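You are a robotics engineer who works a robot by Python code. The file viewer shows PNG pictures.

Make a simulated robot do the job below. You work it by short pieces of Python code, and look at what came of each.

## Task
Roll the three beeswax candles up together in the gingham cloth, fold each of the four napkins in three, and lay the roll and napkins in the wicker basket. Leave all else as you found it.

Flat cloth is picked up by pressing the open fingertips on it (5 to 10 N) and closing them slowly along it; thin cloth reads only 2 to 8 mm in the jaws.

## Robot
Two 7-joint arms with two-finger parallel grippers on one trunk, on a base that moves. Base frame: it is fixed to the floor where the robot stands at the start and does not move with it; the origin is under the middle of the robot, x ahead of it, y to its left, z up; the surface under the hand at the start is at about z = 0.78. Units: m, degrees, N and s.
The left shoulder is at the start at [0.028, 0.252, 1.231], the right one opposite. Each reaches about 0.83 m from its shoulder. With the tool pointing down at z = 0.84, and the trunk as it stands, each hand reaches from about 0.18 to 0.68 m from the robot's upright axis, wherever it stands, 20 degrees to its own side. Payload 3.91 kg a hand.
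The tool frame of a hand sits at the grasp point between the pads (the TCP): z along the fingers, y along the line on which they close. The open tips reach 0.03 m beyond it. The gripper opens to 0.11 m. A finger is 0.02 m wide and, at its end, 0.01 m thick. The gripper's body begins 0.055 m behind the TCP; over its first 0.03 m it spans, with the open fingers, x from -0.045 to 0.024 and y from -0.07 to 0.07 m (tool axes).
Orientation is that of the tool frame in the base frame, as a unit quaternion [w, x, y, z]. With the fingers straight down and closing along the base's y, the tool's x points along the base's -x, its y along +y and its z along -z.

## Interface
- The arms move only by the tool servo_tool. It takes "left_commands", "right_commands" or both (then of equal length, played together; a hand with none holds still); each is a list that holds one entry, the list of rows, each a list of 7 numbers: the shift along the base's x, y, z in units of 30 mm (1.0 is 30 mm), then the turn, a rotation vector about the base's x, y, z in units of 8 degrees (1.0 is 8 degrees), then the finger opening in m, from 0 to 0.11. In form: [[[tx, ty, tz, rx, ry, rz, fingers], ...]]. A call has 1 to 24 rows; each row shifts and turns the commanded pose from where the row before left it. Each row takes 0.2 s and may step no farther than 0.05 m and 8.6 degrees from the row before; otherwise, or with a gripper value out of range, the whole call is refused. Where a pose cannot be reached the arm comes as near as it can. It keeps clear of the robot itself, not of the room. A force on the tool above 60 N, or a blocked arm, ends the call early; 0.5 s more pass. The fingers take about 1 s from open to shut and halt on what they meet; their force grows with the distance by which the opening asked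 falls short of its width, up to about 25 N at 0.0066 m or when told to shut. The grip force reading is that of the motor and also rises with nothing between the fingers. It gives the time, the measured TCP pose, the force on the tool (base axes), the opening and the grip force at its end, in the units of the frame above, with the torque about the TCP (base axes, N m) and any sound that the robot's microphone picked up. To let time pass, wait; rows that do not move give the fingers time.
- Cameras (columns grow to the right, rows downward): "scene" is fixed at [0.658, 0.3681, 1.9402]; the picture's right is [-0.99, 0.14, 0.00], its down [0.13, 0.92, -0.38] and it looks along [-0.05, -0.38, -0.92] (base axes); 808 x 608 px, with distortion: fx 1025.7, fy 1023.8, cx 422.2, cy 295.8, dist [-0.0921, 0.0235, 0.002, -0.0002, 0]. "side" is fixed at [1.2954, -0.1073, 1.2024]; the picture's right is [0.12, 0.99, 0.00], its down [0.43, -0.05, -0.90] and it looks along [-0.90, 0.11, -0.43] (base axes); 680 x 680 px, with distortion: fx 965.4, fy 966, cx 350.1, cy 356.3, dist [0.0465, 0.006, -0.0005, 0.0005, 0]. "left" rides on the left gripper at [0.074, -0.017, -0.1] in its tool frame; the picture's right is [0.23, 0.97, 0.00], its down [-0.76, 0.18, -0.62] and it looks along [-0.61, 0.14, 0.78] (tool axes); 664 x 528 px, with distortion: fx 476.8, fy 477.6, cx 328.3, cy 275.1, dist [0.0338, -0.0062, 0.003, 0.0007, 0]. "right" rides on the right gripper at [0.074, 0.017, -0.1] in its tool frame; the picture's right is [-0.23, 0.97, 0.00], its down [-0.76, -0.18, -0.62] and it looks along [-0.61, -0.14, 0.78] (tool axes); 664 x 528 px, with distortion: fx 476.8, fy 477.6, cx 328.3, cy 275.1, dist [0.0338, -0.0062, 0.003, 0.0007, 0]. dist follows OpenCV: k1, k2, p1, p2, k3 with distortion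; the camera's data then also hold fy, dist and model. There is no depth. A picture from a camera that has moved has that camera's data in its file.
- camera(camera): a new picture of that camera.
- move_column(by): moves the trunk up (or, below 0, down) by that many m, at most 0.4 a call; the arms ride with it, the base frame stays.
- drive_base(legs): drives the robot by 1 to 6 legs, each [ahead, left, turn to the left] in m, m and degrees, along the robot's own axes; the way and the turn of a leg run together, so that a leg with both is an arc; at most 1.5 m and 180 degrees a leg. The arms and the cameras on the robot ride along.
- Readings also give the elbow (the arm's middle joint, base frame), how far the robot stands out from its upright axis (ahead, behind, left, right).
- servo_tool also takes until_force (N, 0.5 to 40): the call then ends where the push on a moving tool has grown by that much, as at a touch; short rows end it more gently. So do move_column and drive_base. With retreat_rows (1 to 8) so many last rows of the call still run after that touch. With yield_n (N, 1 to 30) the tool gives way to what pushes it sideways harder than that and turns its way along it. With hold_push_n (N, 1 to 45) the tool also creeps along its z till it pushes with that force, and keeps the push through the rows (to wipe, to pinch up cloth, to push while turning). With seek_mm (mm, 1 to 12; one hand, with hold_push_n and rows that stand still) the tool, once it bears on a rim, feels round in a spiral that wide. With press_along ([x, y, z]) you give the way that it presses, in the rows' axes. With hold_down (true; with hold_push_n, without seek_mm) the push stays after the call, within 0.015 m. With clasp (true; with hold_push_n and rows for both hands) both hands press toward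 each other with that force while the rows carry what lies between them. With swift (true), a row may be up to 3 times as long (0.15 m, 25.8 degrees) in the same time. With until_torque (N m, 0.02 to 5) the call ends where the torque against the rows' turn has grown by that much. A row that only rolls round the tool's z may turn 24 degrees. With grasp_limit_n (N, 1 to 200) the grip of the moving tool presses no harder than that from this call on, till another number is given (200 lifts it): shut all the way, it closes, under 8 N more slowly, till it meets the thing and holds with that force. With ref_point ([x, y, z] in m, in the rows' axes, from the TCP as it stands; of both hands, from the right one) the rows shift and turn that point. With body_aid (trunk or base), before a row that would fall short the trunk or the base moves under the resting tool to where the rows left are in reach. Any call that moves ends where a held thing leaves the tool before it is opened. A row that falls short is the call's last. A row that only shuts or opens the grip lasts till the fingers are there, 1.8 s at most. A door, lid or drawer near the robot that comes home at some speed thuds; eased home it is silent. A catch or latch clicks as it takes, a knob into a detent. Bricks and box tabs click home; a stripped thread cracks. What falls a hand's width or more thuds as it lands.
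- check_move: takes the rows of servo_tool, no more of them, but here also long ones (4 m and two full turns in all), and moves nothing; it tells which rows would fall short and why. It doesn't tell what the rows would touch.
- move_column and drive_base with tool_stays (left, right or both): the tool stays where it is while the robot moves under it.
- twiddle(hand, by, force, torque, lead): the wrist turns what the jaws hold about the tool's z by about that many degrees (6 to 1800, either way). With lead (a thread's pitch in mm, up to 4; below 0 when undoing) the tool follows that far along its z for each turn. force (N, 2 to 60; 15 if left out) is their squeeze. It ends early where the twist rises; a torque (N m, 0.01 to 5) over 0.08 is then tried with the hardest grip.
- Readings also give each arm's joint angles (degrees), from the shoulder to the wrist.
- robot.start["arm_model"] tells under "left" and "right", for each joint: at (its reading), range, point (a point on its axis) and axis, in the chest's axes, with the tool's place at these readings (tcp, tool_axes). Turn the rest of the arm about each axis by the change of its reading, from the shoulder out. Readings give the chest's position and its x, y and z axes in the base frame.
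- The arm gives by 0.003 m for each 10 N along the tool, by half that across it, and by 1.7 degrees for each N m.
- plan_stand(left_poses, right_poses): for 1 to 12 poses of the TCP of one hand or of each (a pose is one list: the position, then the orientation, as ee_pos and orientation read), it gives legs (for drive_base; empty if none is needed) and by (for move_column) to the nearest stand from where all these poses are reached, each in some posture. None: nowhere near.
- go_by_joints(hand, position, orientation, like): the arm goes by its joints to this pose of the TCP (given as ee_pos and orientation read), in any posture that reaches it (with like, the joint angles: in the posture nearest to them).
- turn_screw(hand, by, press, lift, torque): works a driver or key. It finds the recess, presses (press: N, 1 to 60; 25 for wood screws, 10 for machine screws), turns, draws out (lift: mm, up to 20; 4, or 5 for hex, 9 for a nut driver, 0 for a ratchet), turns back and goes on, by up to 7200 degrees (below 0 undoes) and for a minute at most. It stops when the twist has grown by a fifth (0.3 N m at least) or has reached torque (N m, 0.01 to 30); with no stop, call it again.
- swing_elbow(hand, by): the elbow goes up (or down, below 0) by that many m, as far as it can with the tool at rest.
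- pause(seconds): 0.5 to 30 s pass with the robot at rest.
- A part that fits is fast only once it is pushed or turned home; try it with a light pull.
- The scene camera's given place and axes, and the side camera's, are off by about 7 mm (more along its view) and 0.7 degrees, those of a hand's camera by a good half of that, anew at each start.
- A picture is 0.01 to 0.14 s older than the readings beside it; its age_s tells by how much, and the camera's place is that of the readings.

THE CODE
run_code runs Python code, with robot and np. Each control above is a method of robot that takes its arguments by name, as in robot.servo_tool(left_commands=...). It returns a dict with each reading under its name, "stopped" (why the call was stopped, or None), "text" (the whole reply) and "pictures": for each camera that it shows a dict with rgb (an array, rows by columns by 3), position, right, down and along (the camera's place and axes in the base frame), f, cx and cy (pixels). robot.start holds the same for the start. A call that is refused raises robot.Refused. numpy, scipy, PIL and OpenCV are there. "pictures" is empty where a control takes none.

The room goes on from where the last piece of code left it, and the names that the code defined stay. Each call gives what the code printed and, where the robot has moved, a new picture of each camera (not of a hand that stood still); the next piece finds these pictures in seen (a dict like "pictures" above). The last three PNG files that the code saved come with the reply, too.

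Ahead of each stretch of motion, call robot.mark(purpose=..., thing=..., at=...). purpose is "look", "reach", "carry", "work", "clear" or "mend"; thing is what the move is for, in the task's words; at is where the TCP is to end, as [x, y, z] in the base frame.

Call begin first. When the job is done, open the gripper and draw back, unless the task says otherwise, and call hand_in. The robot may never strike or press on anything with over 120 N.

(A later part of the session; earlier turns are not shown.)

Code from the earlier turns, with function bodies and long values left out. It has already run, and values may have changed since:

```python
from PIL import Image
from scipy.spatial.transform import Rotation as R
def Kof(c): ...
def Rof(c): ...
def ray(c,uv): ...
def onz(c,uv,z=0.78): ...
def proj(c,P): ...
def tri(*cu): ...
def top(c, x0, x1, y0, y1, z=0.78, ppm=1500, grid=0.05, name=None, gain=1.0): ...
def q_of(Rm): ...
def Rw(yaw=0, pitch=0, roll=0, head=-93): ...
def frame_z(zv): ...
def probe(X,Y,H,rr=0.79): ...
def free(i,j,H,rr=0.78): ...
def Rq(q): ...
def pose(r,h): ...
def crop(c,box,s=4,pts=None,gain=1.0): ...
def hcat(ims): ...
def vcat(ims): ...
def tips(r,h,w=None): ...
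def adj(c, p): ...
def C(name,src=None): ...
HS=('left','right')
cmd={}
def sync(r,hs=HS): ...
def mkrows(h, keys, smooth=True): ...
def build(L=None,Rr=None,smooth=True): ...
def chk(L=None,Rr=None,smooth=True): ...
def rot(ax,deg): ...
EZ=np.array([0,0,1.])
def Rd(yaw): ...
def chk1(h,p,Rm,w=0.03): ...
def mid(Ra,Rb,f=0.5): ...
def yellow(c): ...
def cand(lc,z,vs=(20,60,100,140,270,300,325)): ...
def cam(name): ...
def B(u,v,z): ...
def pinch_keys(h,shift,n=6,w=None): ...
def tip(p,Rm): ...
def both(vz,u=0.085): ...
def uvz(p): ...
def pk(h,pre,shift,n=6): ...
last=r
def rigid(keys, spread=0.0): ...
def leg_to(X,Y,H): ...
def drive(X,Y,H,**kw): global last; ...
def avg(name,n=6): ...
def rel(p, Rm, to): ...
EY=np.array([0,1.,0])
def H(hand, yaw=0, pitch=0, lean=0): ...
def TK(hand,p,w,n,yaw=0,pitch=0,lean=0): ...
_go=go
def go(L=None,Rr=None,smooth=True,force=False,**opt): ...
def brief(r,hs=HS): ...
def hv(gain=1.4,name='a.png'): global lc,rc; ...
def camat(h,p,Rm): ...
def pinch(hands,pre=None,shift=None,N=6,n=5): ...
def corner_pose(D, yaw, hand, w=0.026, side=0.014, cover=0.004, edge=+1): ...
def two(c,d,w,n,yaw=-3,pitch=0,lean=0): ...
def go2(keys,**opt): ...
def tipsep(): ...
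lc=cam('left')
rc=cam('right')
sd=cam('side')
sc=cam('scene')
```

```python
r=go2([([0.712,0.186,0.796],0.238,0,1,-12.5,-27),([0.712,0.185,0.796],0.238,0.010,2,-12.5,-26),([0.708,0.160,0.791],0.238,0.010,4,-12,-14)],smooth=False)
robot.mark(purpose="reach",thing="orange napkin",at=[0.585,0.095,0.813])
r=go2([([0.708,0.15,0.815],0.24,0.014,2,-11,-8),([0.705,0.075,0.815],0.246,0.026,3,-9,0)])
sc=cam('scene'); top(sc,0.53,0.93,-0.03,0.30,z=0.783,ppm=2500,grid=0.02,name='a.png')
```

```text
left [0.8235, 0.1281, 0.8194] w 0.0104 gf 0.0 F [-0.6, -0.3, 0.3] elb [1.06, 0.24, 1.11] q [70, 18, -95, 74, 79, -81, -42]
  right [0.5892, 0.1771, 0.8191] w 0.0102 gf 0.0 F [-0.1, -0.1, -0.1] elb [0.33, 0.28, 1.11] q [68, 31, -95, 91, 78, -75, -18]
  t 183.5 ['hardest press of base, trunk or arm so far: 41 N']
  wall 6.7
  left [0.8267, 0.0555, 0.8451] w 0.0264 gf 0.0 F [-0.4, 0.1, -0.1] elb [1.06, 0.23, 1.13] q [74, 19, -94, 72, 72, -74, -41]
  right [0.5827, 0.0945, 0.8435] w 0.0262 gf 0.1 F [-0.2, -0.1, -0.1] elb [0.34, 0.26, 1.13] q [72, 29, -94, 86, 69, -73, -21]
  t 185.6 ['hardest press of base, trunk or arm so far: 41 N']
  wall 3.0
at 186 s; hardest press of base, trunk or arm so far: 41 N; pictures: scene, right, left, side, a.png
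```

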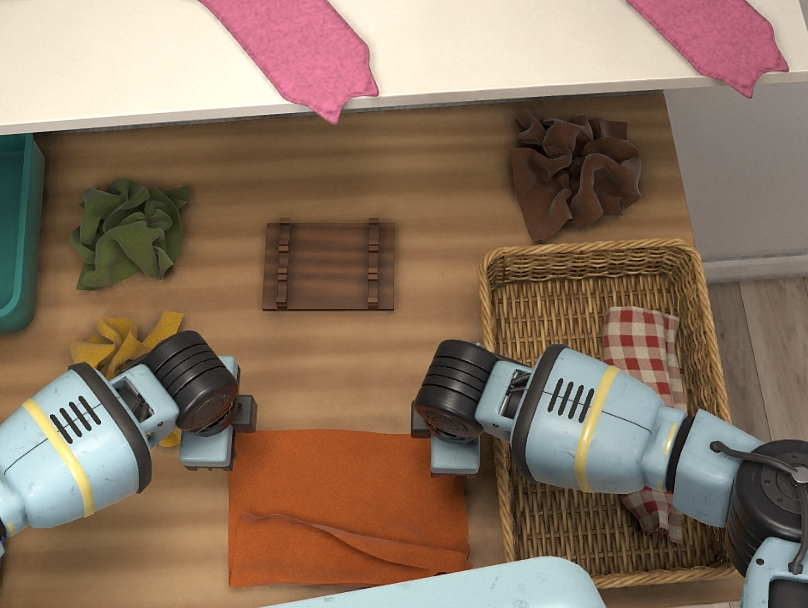

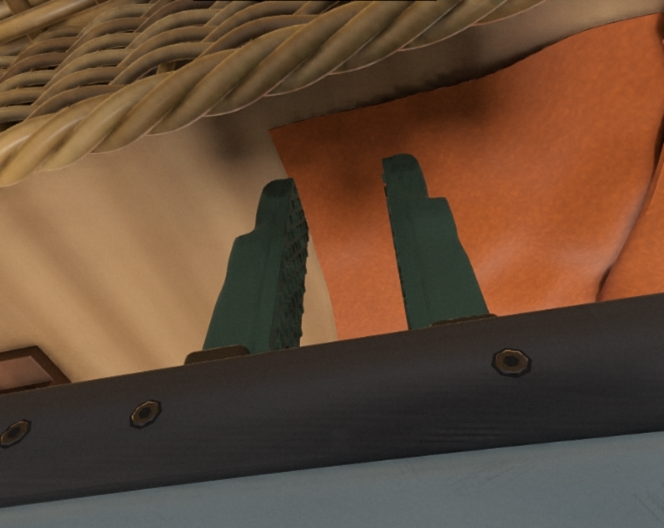

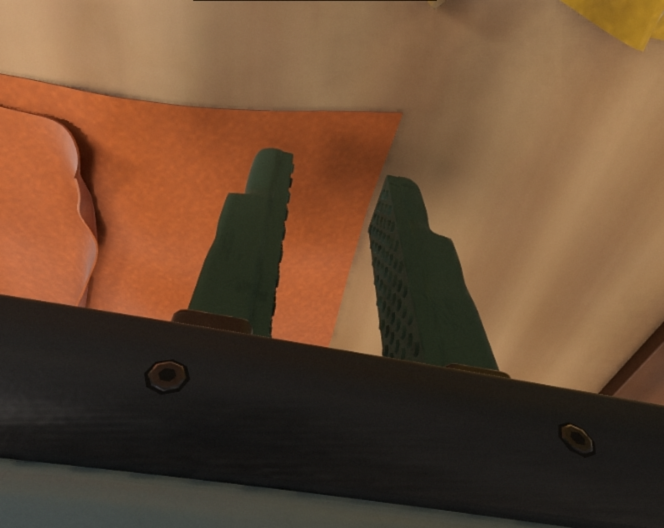

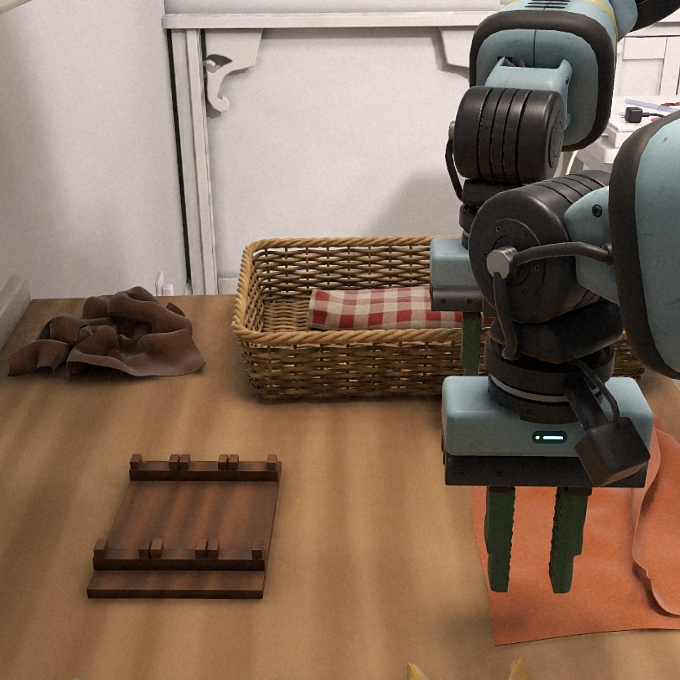

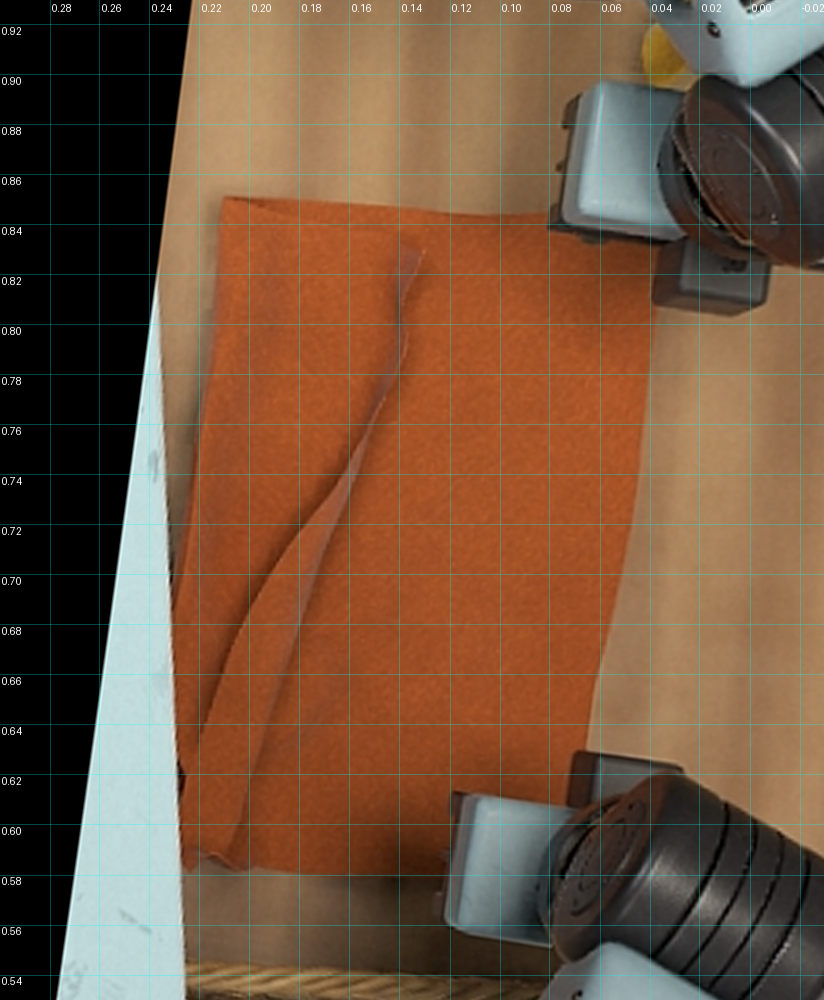

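```python
robot.mark(purpose="mend",thing="orange napkin",at=[0.625,0.225,0.817])
r=go(None,[TK('right',[0.625,0.228,0.825],0.004,5,-15)])
rc=cam('right'); hcat([top(rc,0.55,0.74,0.14,0.30,z=0.786,ppm=4000,grid=0.01,gain=1.3),crop(rc,(150,0,520,340),2,None,1.3)]).save('a.png')
```

```text
right [0.6247, 0.2277, 0.8549] w 0.0047 gf 0.0 F [-0.2, 0.0, -0.2] elb [0.33, 0.28, 1.12] q [69, 32, -98, 113, 58, -79, 10]
  t 188.1 ['hardest press of base, trunk or arm so far: 41 N']
  wall 1.9
at 188 s; hardest press of base, trunk or arm so far: 41 N; pictures: scene, right, side, a.png
```

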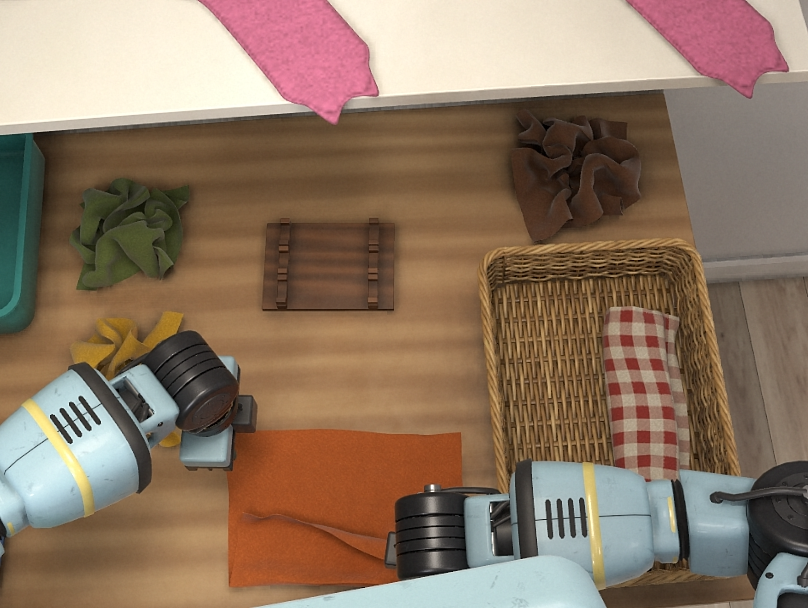

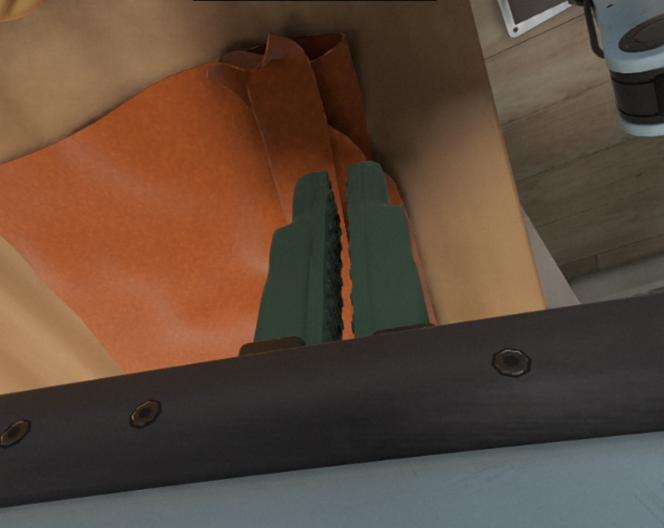

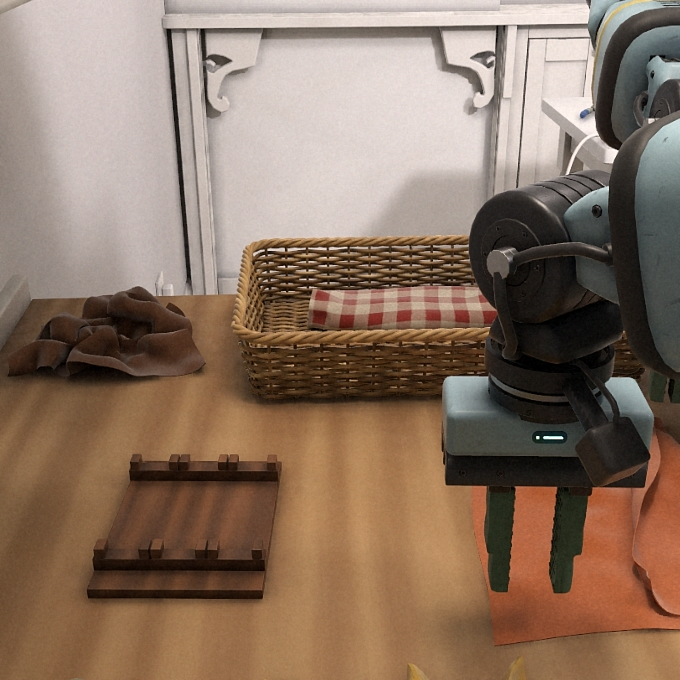

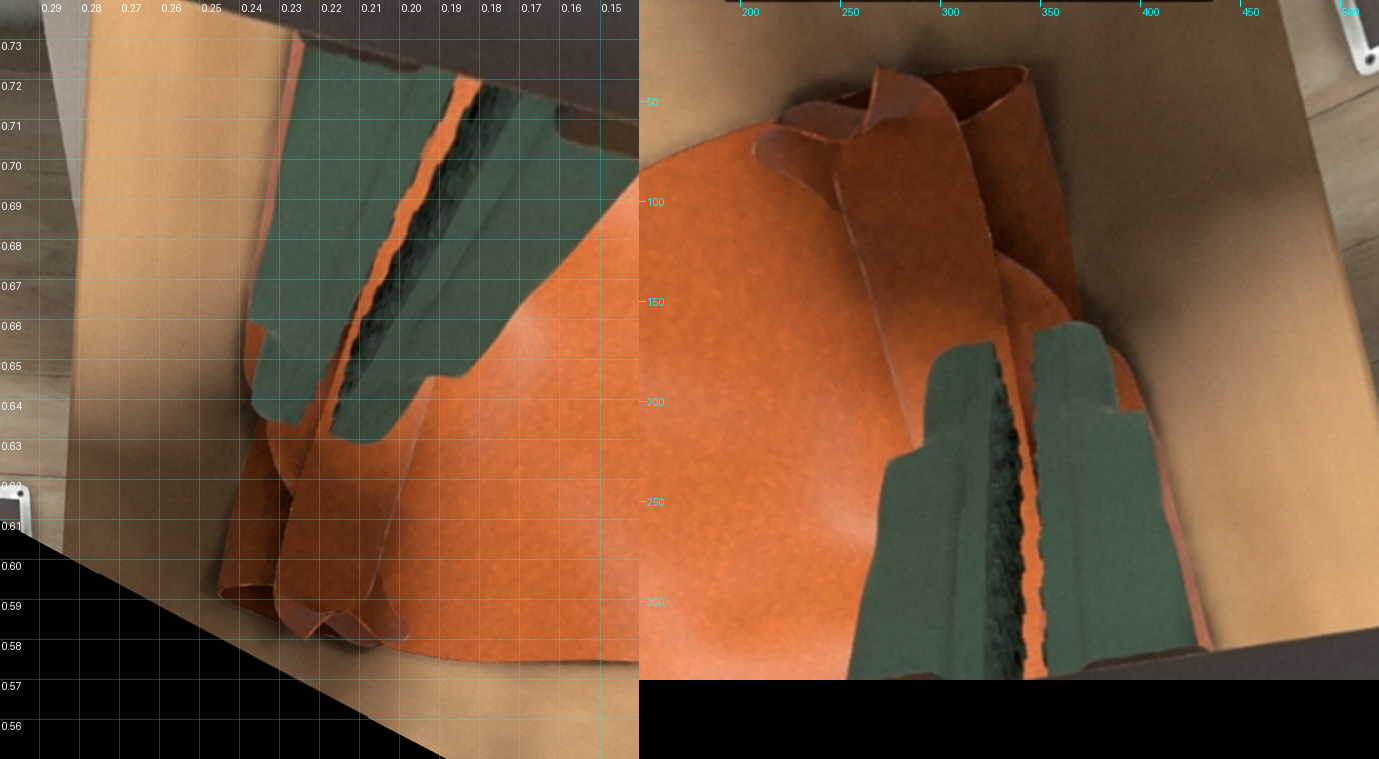

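```python
e2=rot(EZ,-13)@EY
c=np.array([0.612,0.2305,0.7852])-0.025*e2
r=go(None,[TK('right',c+[0,0,0.02],0.05,2,-13),TK('right',c,0.05,2,-13),TK('right',c-0.062*e2,0.05,6,-13),TK('right',c-0.062*e2+[0,0,0.04],0.04,2,-13)],smooth=False)
rc=cam('right'); sc=cam('scene')
hcat([top(rc,0.55,0.74,0.10,0.28,z=0.786,ppm=4000,grid=0.01,gain=1.3),top(sc,0.55,0.88,0.0,0.27,z=0.783,ppm=2300,grid=0.02)]).save('a.png')
```

```text
right [0.5926, 0.1451, 0.8547] w 0.04 gf 0.1 F [0.1, 0.0, -0.1] elb [0.33, 0.27, 1.13] q [72, 32, -95, 98, 66, -75, -7]
  t 191.1 ['hardest press of base, trunk or arm so far: 41 N']
  wall 6.8
at 191 s; hardest press of base, trunk or arm so far: 41 N; pictures: scene, right, side, a.png
```

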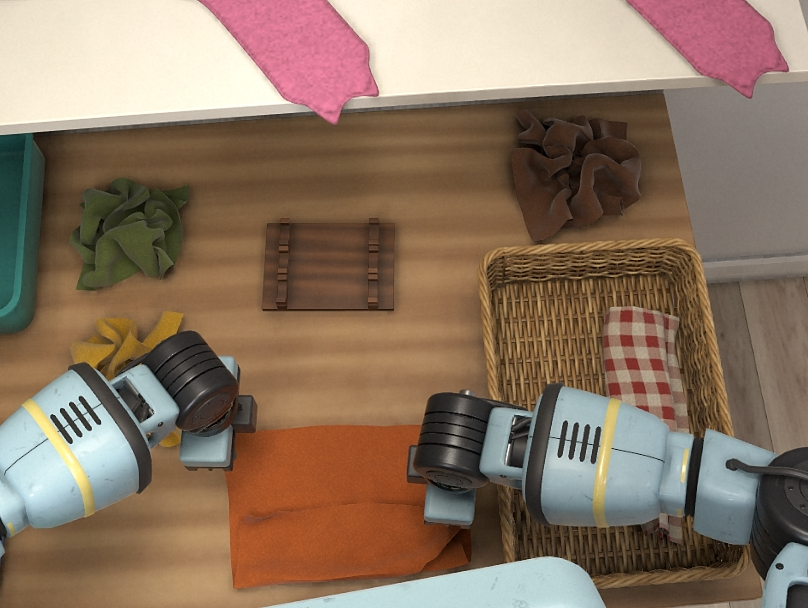

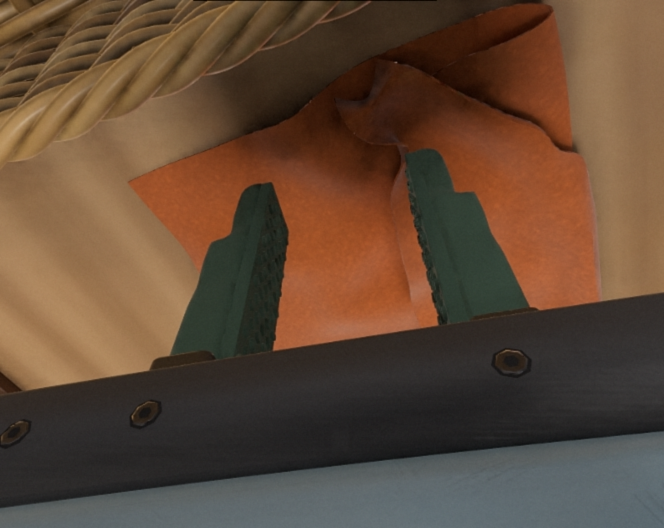

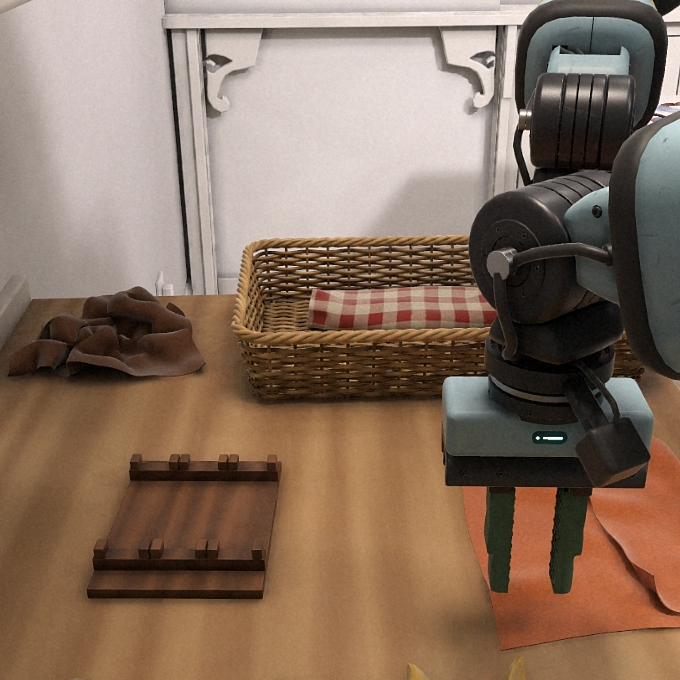

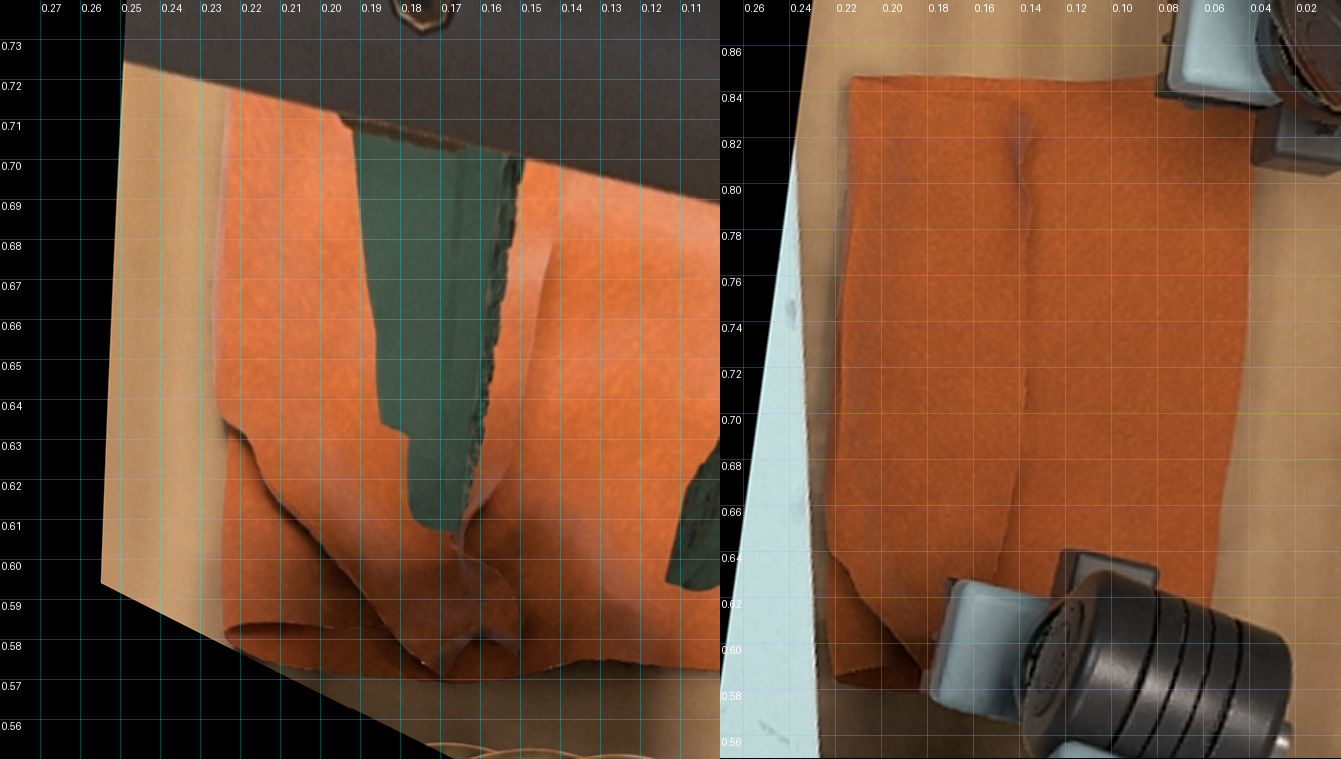

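```python
BC=np.array([0.405,0.080]); BQ=rot(EZ,-4)[:2,:2]
def hand_spheres(h,p,Rm,w):
    s=1 if h=='right' else -1; pts=[]
    for y in (-1,1):
        for z in (0.024,0.01,-0.01,-0.03,-0.05): pts.append((0,y*(w/2+0.006),z,0.010))
        for x in (-0.012,0.012):
            for z in (-0.067,-0.09): pts.append((x,y*max(0.048,w/2+0.01),z,0.013))
    pts+=[(-0.033,0,-0.075,0.018),(0.083,s*0.019,-0.112,0.027),(0.05,s*0.012,-0.13,0.012),(0,0,-0.135,0.045),(0,0,-0.19,0.055)]
    a=np.array(pts); return p+a[:,:3]@Rm.T,a[:,3]
def clear(h,p,Rm,w):
    P,rad=hand_spheres(h,p,Rm,w); q=np.abs((P[:,:2]-BC)@BQ)
    f=np.clip((P[:,2]-0.79)/0.07,0,1); hx=0.111+0.016*f; hy=0.172+0.018*f
    d=np.c_[q[:,0]-hx+0.025,q[:,1]-hy+0.025]; sd_=np.linalg.norm(np.maximum(d,0),axis=1)+np.minimum(d.max(1),0)-0.025
    db=np.hypot(sd_,np.maximum(P[:,2]-0.859,0))-0.006-rad
    ys=-0.1014-0.06*(P[:,0]-0.251)+0.015
    ds=np.hypot(np.maximum(P[:,1]-ys,0),np.maximum(1.175-P[:,2],0))-rad
    dt=np.where(P[:,1]<0.32-0.06*P[:,0]+rad,P[:,2]-0.781-rad,1)[rad>0.0105]
    return db.min(),ds.min(),dt.min()
def clr(L=None,Rr=None,smooth=True):
    out={}
    for h,k in (('left',L),('right',Rr)):
        if not k: continue
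        rows,_=mkrows(h,k,smooth); p,Rm,w=cmd[h]; m=[]
        for a in rows:
            p=p+np.array(a[:3])*0.03; Rm=R.from_rotvec(np.array(a[3:6])*8,degrees=True).as_matrix()@Rm; m.append(clear(h,p,Rm,a[6]))
        out[h]=np.min(m,0).round(3).tolist()
    return out
def go(L=None,Rr=None,smooth=True,force=False,**opt):
    kw,_=build(L,Rr,smooth); t=robot.check_move(**kw)['text']; c=clr(L,Rr,smooth)
    if 'fall short' in t and not force: raise RuntimeError(t)
    if min(min(v) for v in c.values())<0.003 and not force: raise RuntimeError('clearance basket/shelf/table '+str(c))
    r=_go(L,Rr,smooth,**opt)
    if 'out of reach' in r['text']: sync(r)
    return r
def brief(r,hs=HS):
    for h in hs:
        print(' ',h,np.round(r[h+'_ee_pos'],4).tolist(),'w',r[h+'_gripper_width'],'gf',r[h+'_finger_force'],'F',r[h+'_contact_force'],'elb',np.round(r[h+'_elbow'],2).tolist(),'q',np.round(r[h+'_joint angles']).astype(int).tolist())
    extra=[l for l in r['text'].split('\n') if not l.startswith(('left_','right_','time_s','trunk','robot x','stands','chest','stops so','left joints allow','right joints allow','hardest'))]
    print('  t',r['time_s'],extra if extra else '')
print('earlier pose',clear('right',np.array([0.5921,0.2021,0.8235]),H('right',-12.5,-28),0))
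robot.mark(purpose="reach",thing="orange napkin",at=[0.61,0.075,0.813])
r=go([TK('left',[0.806,0.056,0.81],0.022,3,-3)],[TK('right',[0.606,0.078,0.81],0.022,3,-8)])
lc=cam('left'); rc=cam('right')
hcat([top(lc,0.74,0.87,0.0,0.13,z=0.782,ppm=4500,grid=0.01,gain=1.3),top(rc,0.55,0.68,0.02,0.15,z=0.782,ppm=4500,grid=0.01,gain=1.3)]).save('a.png')
```

```text
earlier pose (np.float64(0.00936734207470506), np.float64(0.2321911458430433), np.float64(0.06612285370782535))
  left [0.8057, 0.0562, 0.8398] w 0.0234 gf 0.1 F [-0.6, 0.1, 0.1] elb [1.04, 0.23, 1.13] q [73, 16, -93, 70, 71, -74, -34]
  right [0.6059, 0.0775, 0.8395] w 0.022 gf 0.0 F [0.0, -0.1, -0.1] elb [0.37, 0.25, 1.13] q [73, 23, -95, 79, 71, -72, -23]
  t 192.2 
  wall 0.9
at 192 s; hardest press of base, trunk or arm so far: 41 N; pictures: scene, right, left, side, a.png
```

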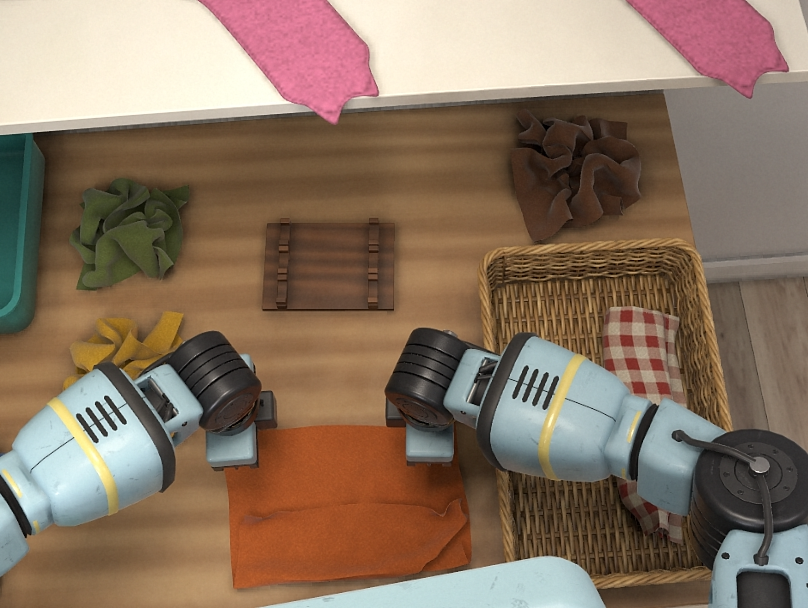

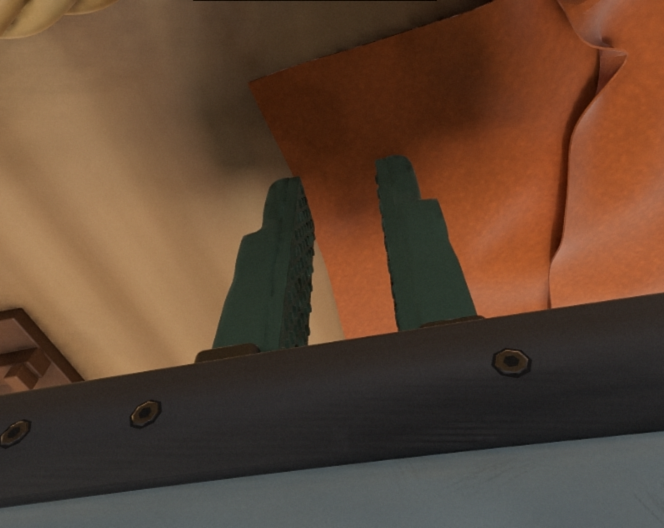

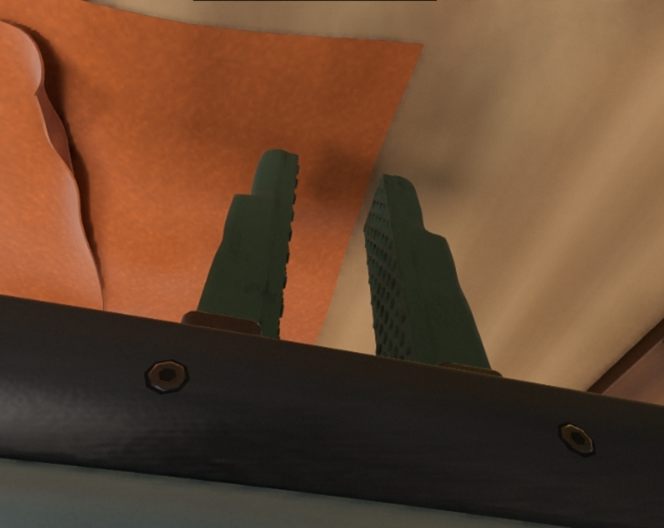

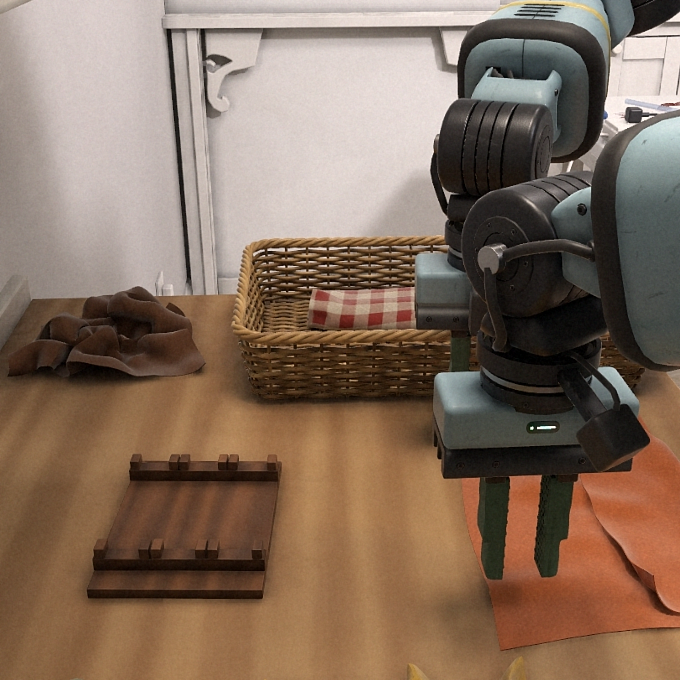

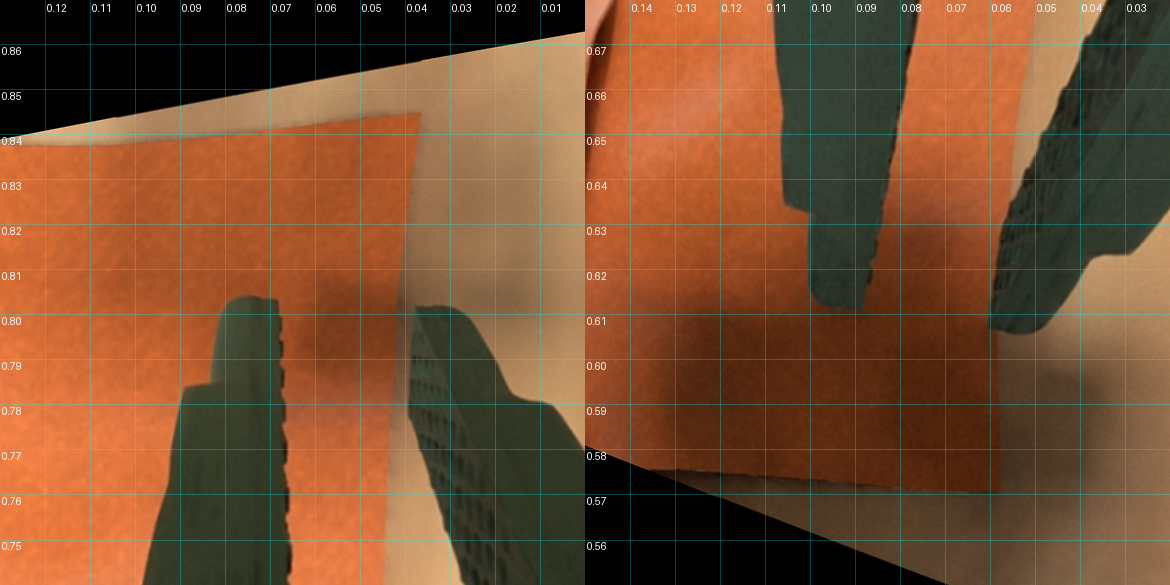

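```python
r=go([TK('left',[0.806,0.0555,0.7855],0.0225,2,-4)],[TK('right',[0.606,0.072,0.7855],0.022,2,-3)])
r=pinch(HS,None,{h:0.006*EY for h in HS},n=4)
robot.mark(purpose="work",thing="orange napkin",at=[0.61,0.22,0.812])
t,d=tipsep(); print(t,d)
r=go2([([0.706,0.078,0.812],d-0.001,0,3,-4.5,8)])
hv()
```

```text
left [0.8069, 0.055, 0.8157] w 0.0234 gf 0.0 F [-0.6, 0.2, 0.2] elb [1.03, 0.24, 1.11] q [71, 14, -94, 66, 70, -71, -37]
  right [0.6059, 0.0715, 0.8149] w 0.022 gf 0.1 F [-0.2, 0.0, 0.0] elb [0.39, 0.25, 1.12] q [71, 21, -96, 74, 70, -70, -31]
  t 193.0 
  wall 1.1
  left [0.8061, 0.0606, 0.8106] w 0.0 gf 19.6 F [0.0, -1.9, 7.3] elb [1.03, 0.24, 1.11] q [70, 14, -94, 67, 70, -71, -36]
  right [0.6061, 0.0764, 0.8099] w 0.0 gf 19.3 F [0.3, -1.8, 6.2] elb [0.38, 0.26, 1.12] q [71, 21, -96, 74, 69, -69, -30]
  t 195.5 
  wall 8.4
[array([0.80591804, 0.06054595, 0.7806006 ]), array([0.60615492, 0.07621846, 0.7799006 ])] 0.20037819668084547
  off right [-0.   1.9 -2.5] 0.5
  left [0.8067, 0.0749, 0.8415] w 0.0 gf 19.6 F [-0.2, 0.0, -0.1] elb [1.07, 0.24, 1.12] q [72, 20, -95, 83, 61, -71, -25]
  right [0.6069, 0.0919, 0.8392] w 0.0 gf 19.9 F [-0.1, -0.1, 0.3] elb [0.36, 0.26, 1.13] q [72, 26, -97, 88, 60, -70, -17]
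  t 197.3 
  wall 3.6
at 197 s; hardest press of base, trunk or arm so far: 41 N; pictures: scene, right, left, side, a.png
```

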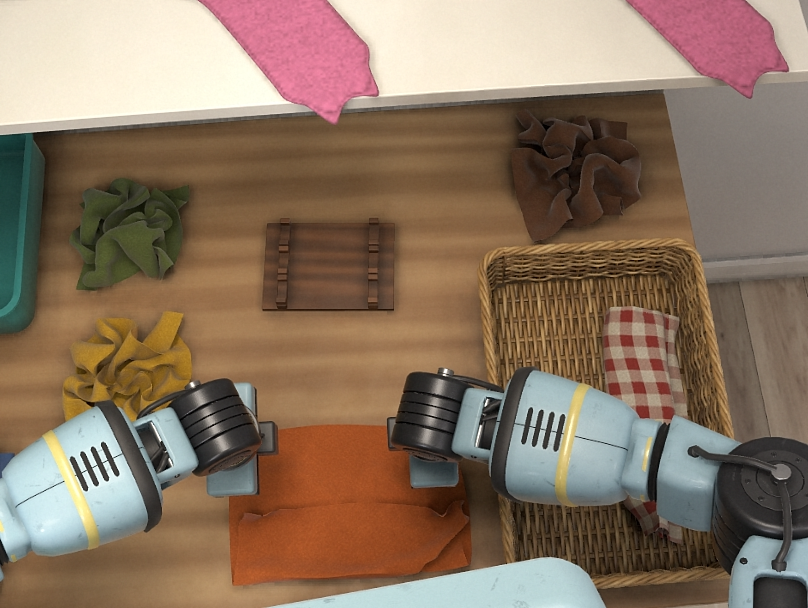

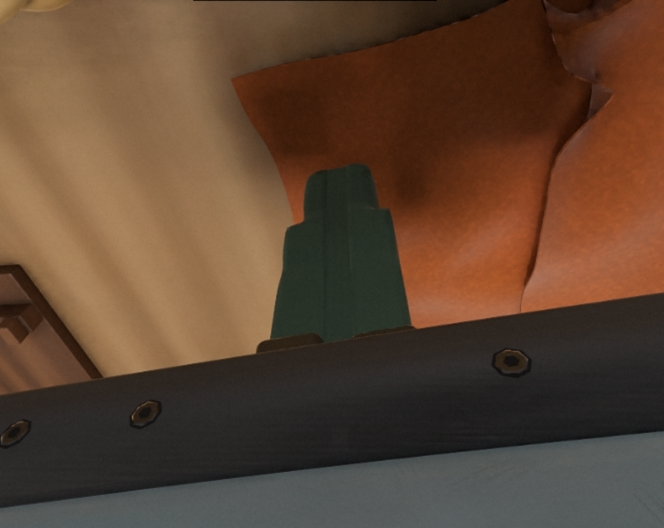

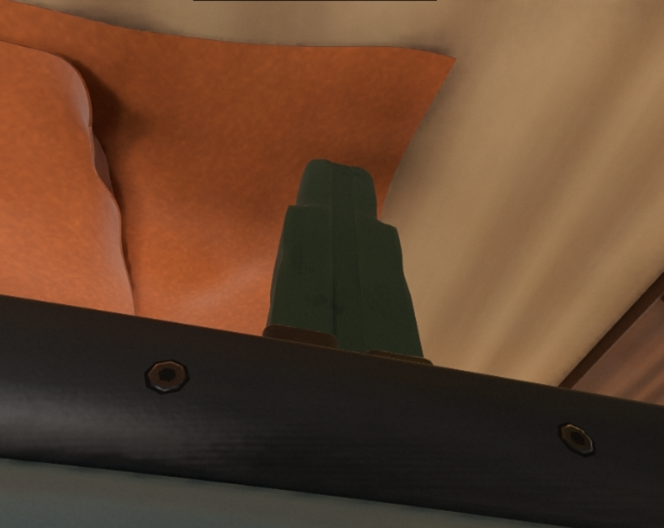

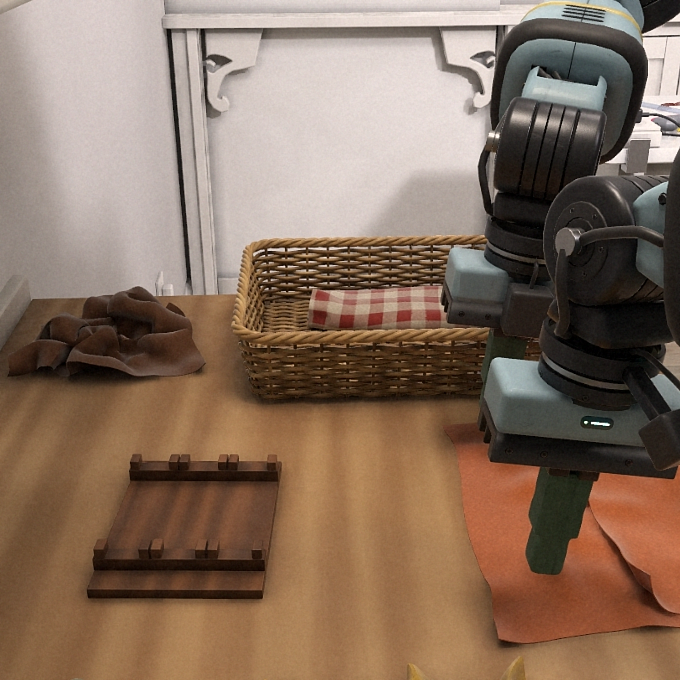

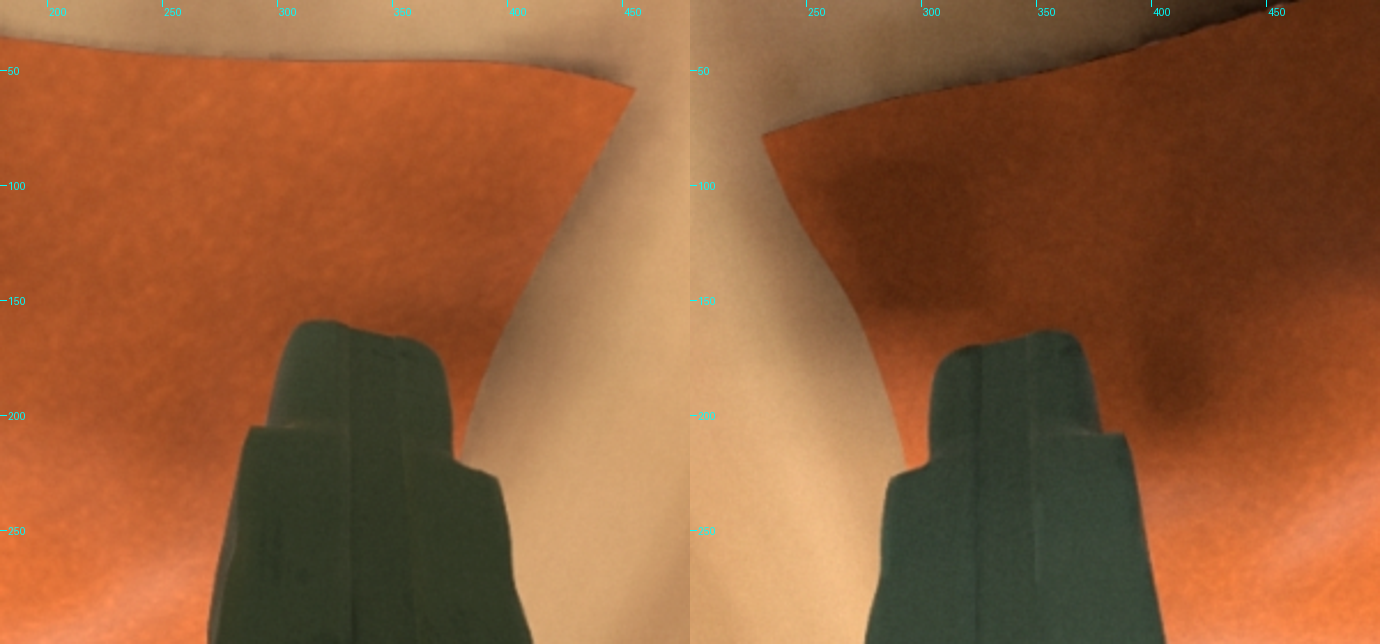

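```python
sync(last)
def ormask(c,ref):
    a=c['rgb'].astype(float)+1; ch=a/a.sum(2,keepdims=True); r=np.array(ref,float); r/=r.sum()
    return np.linalg.norm(ch-r,axis=2)
print(onz(lc,[(455,58),(425,115),(400,165),(383,210)],0.782)[:,:2].round(4).tolist())
print(onz(rc,[(231,78),(250,120),(275,160),(292,215)],0.782)[:,:2].round(4).tolist())
hcat([top(lc,0.74,0.87,0.0,0.13,z=0.782,ppm=4500,grid=0.01,gain=1.3),top(rc,0.55,0.68,0.02,0.15,z=0.782,ppm=4500,grid=0.01,gain=1.3)]).save('a.png')
```

```text
[[0.841, 0.0332], [0.8223, 0.0376], [0.8033, 0.0416], [0.784, 0.0435]]
[[0.5703, 0.0567], [0.5851, 0.0571], [0.6014, 0.0601], [0.6255, 0.058]]
at 197 s; hardest press of base, trunk or arm so far: 41 N; pictures: a.png
```

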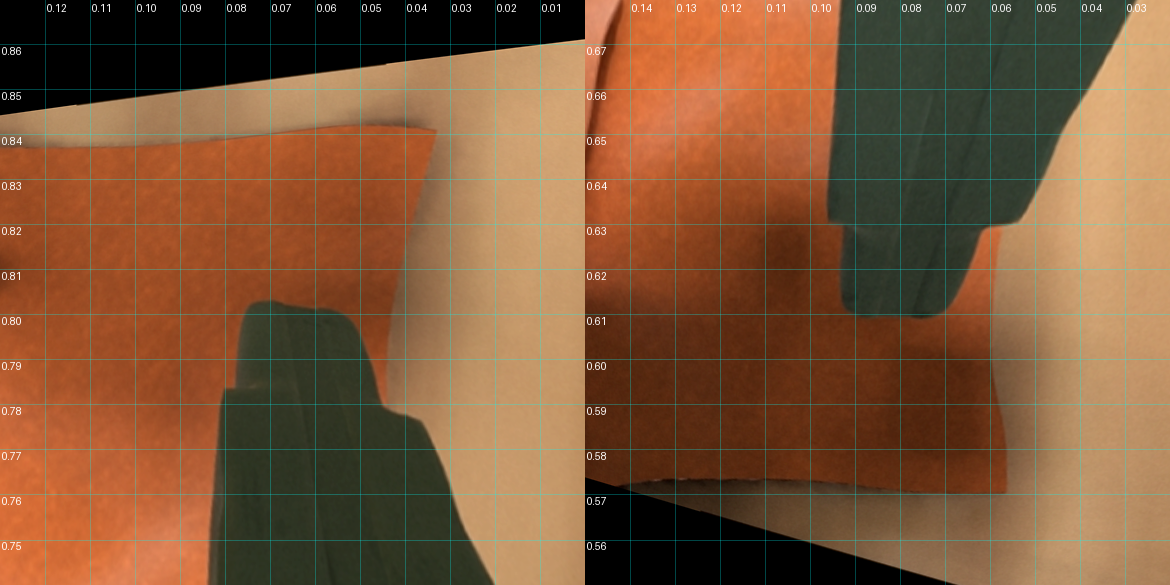

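```python
robot.mark(purpose="mend",thing="orange napkin",at=[0.606,0.08,0.813])
r=go([TK('left',[0.808,0.0608,0.800],0.028,2,-5),TK('left',[0.808,0.0608,0.7850],0.028,2,-5)],[TK('right',[0.604,0.0795,0.800],0.028,2,-3),TK('right',[0.604,0.0795,0.7850],0.028,2,-3)])
r=pinch(HS,None,{h:0.007*EY for h in HS},n=5,N=7)
hv()
```

```text
left [0.8075, 0.0611, 0.8151] w 0.0276 gf 0.0 F [-0.4, 0.0, 0.2] elb [1.04, 0.24, 1.11] q [70, 15, -93, 68, 69, -72, -37]
  right [0.6039, 0.0798, 0.8152] w 0.0276 gf 0.0 F [0.0, -0.1, 0.2] elb [0.38, 0.26, 1.12] q [71, 22, -95, 76, 69, -70, -30]
  t 198.7 
  wall 1.2
  left [0.8067, 0.0673, 0.8106] w 0.0019 gf 23.6 F [-0.9, -0.2, 10.0] elb [1.04, 0.24, 1.11] q [69, 15, -93, 69, 68, -71, -36]
  right [0.6047, 0.0855, 0.8096] w 0.0018 gf 25.0 F [0.2, -1.8, 5.5] elb [0.38, 0.26, 1.12] q [70, 23, -95, 77, 68, -70, -29]
  t 201.3 
  wall 7.2
at 201 s; hardest press of base, trunk or arm so far: 41 N; pictures: scene, right, left, side, a.png
```

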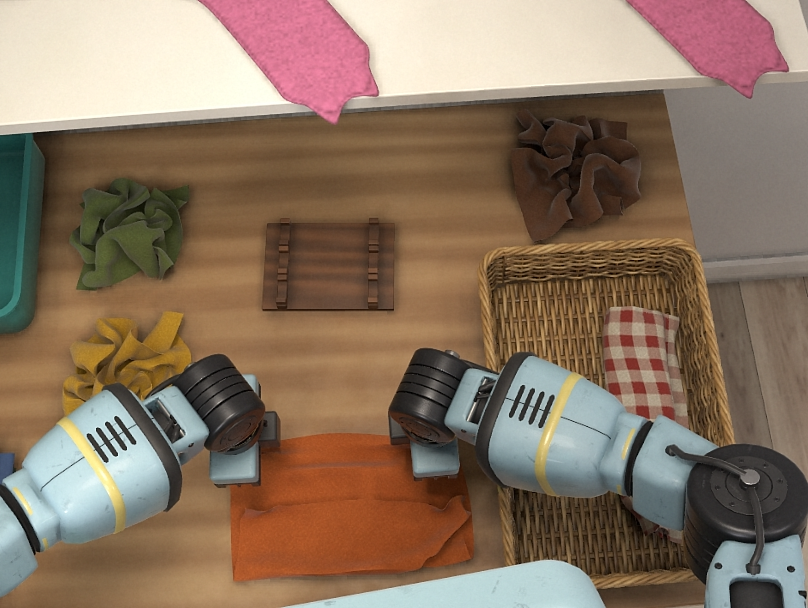

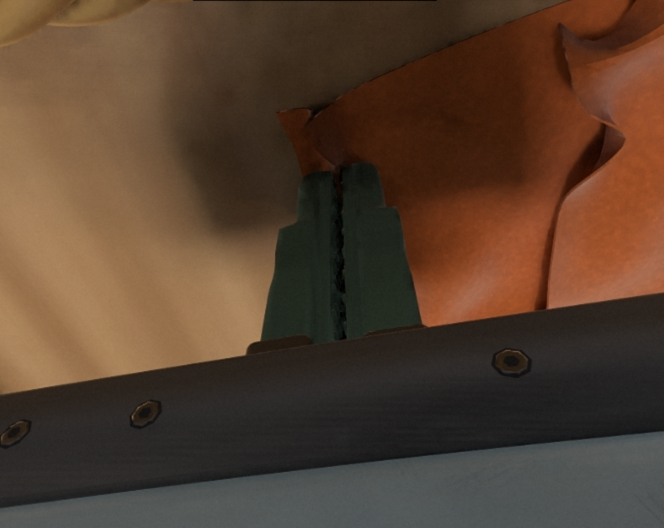

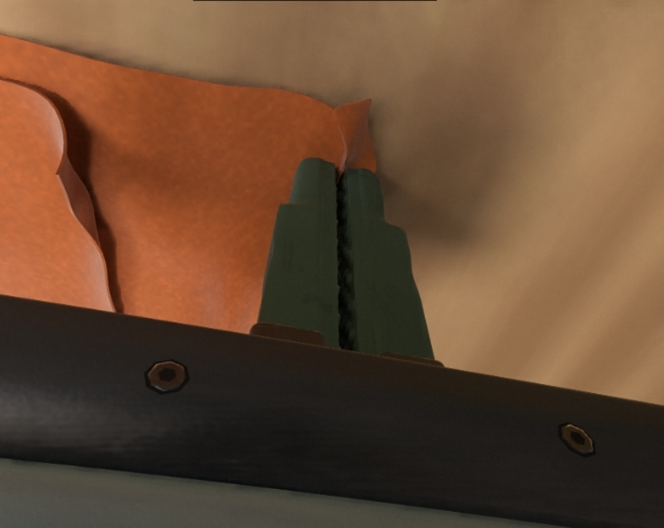

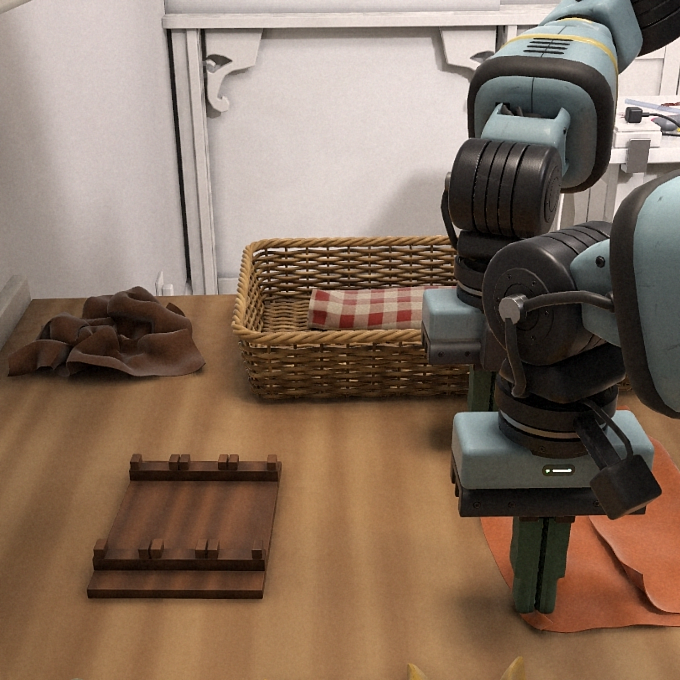

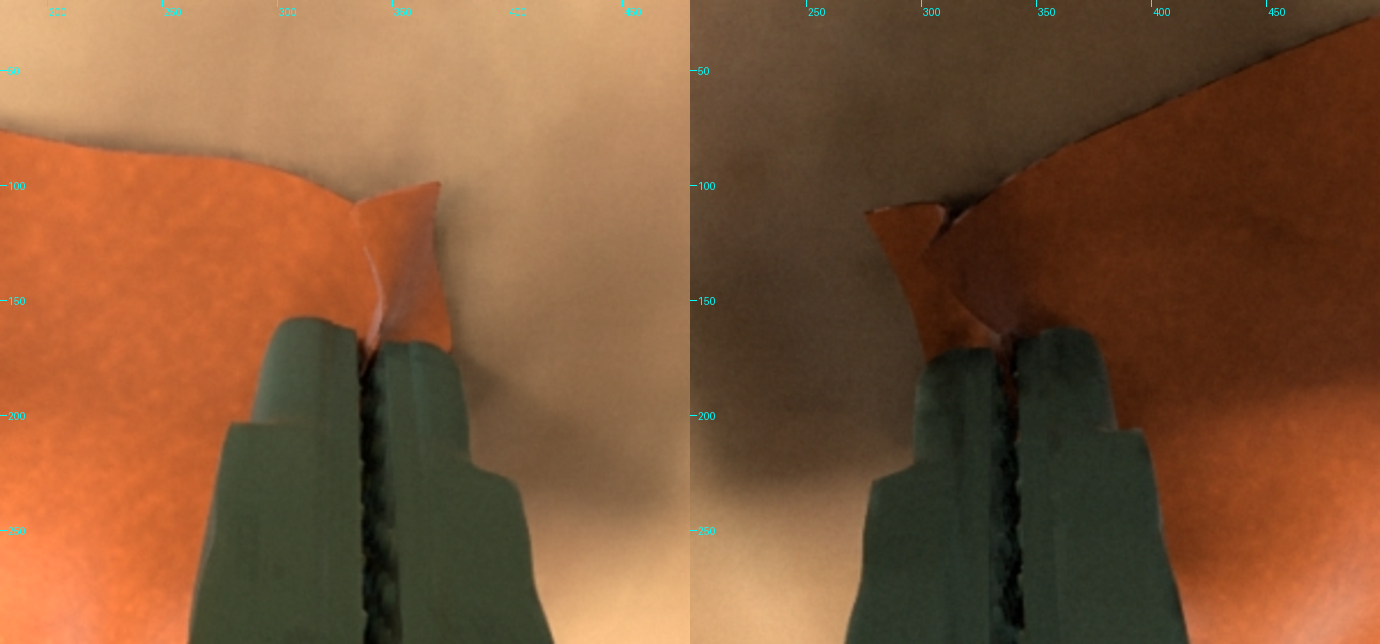

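```python
print(cmd)
print(brief(last))
```

```text
{'left': [array([0.8067, 0.0673, 0.8076]), array([[ 0.99594815, -0.08990076, -0.00226792],
       [-0.08991276, -0.99593215, -0.00590379],
       [-0.00172794,  0.00608378, -0.99998   ]]), 0.0], 'right': [array([0.6047 , 0.0855 , 0.80795]), array([[-0.99884669,  0.04798112,  0.00175894],
       [ 0.04796113,  0.99879872, -0.01004195],
       [-0.00223865, -0.00994601, -0.99994803]]), 0.0]}
  left [0.8067, 0.0673, 0.8106] w 0.0019 gf 23.6 F [-0.9, -0.2, 10.0] elb [1.04, 0.24, 1.11] q [69, 15, -93, 69, 68, -71, -36]
  right [0.6047, 0.0855, 0.8096] w 0.0018 gf 25.0 F [0.2, -1.8, 5.5] elb [0.38, 0.26, 1.12] q [70, 23, -95, 77, 68, -70, -29]
  t 201.3 
None
at 201 s; hardest press of base, trunk or arm so far: 41 N; pictures: none, as the robot has not moved
```

```python
sc=C('scene'); top(sc,0.5,0.95,-0.05,0.3,z=0.783,ppm=2000,name='b.png',gain=1.2)
hv()
Image.fromarray(cam('side')['rgb']).save('c.png')
import inspect
```

```text
at 201 s; hardest press of base, trunk or arm so far: 41 N; pictures: b.png, a.png, c.png
```

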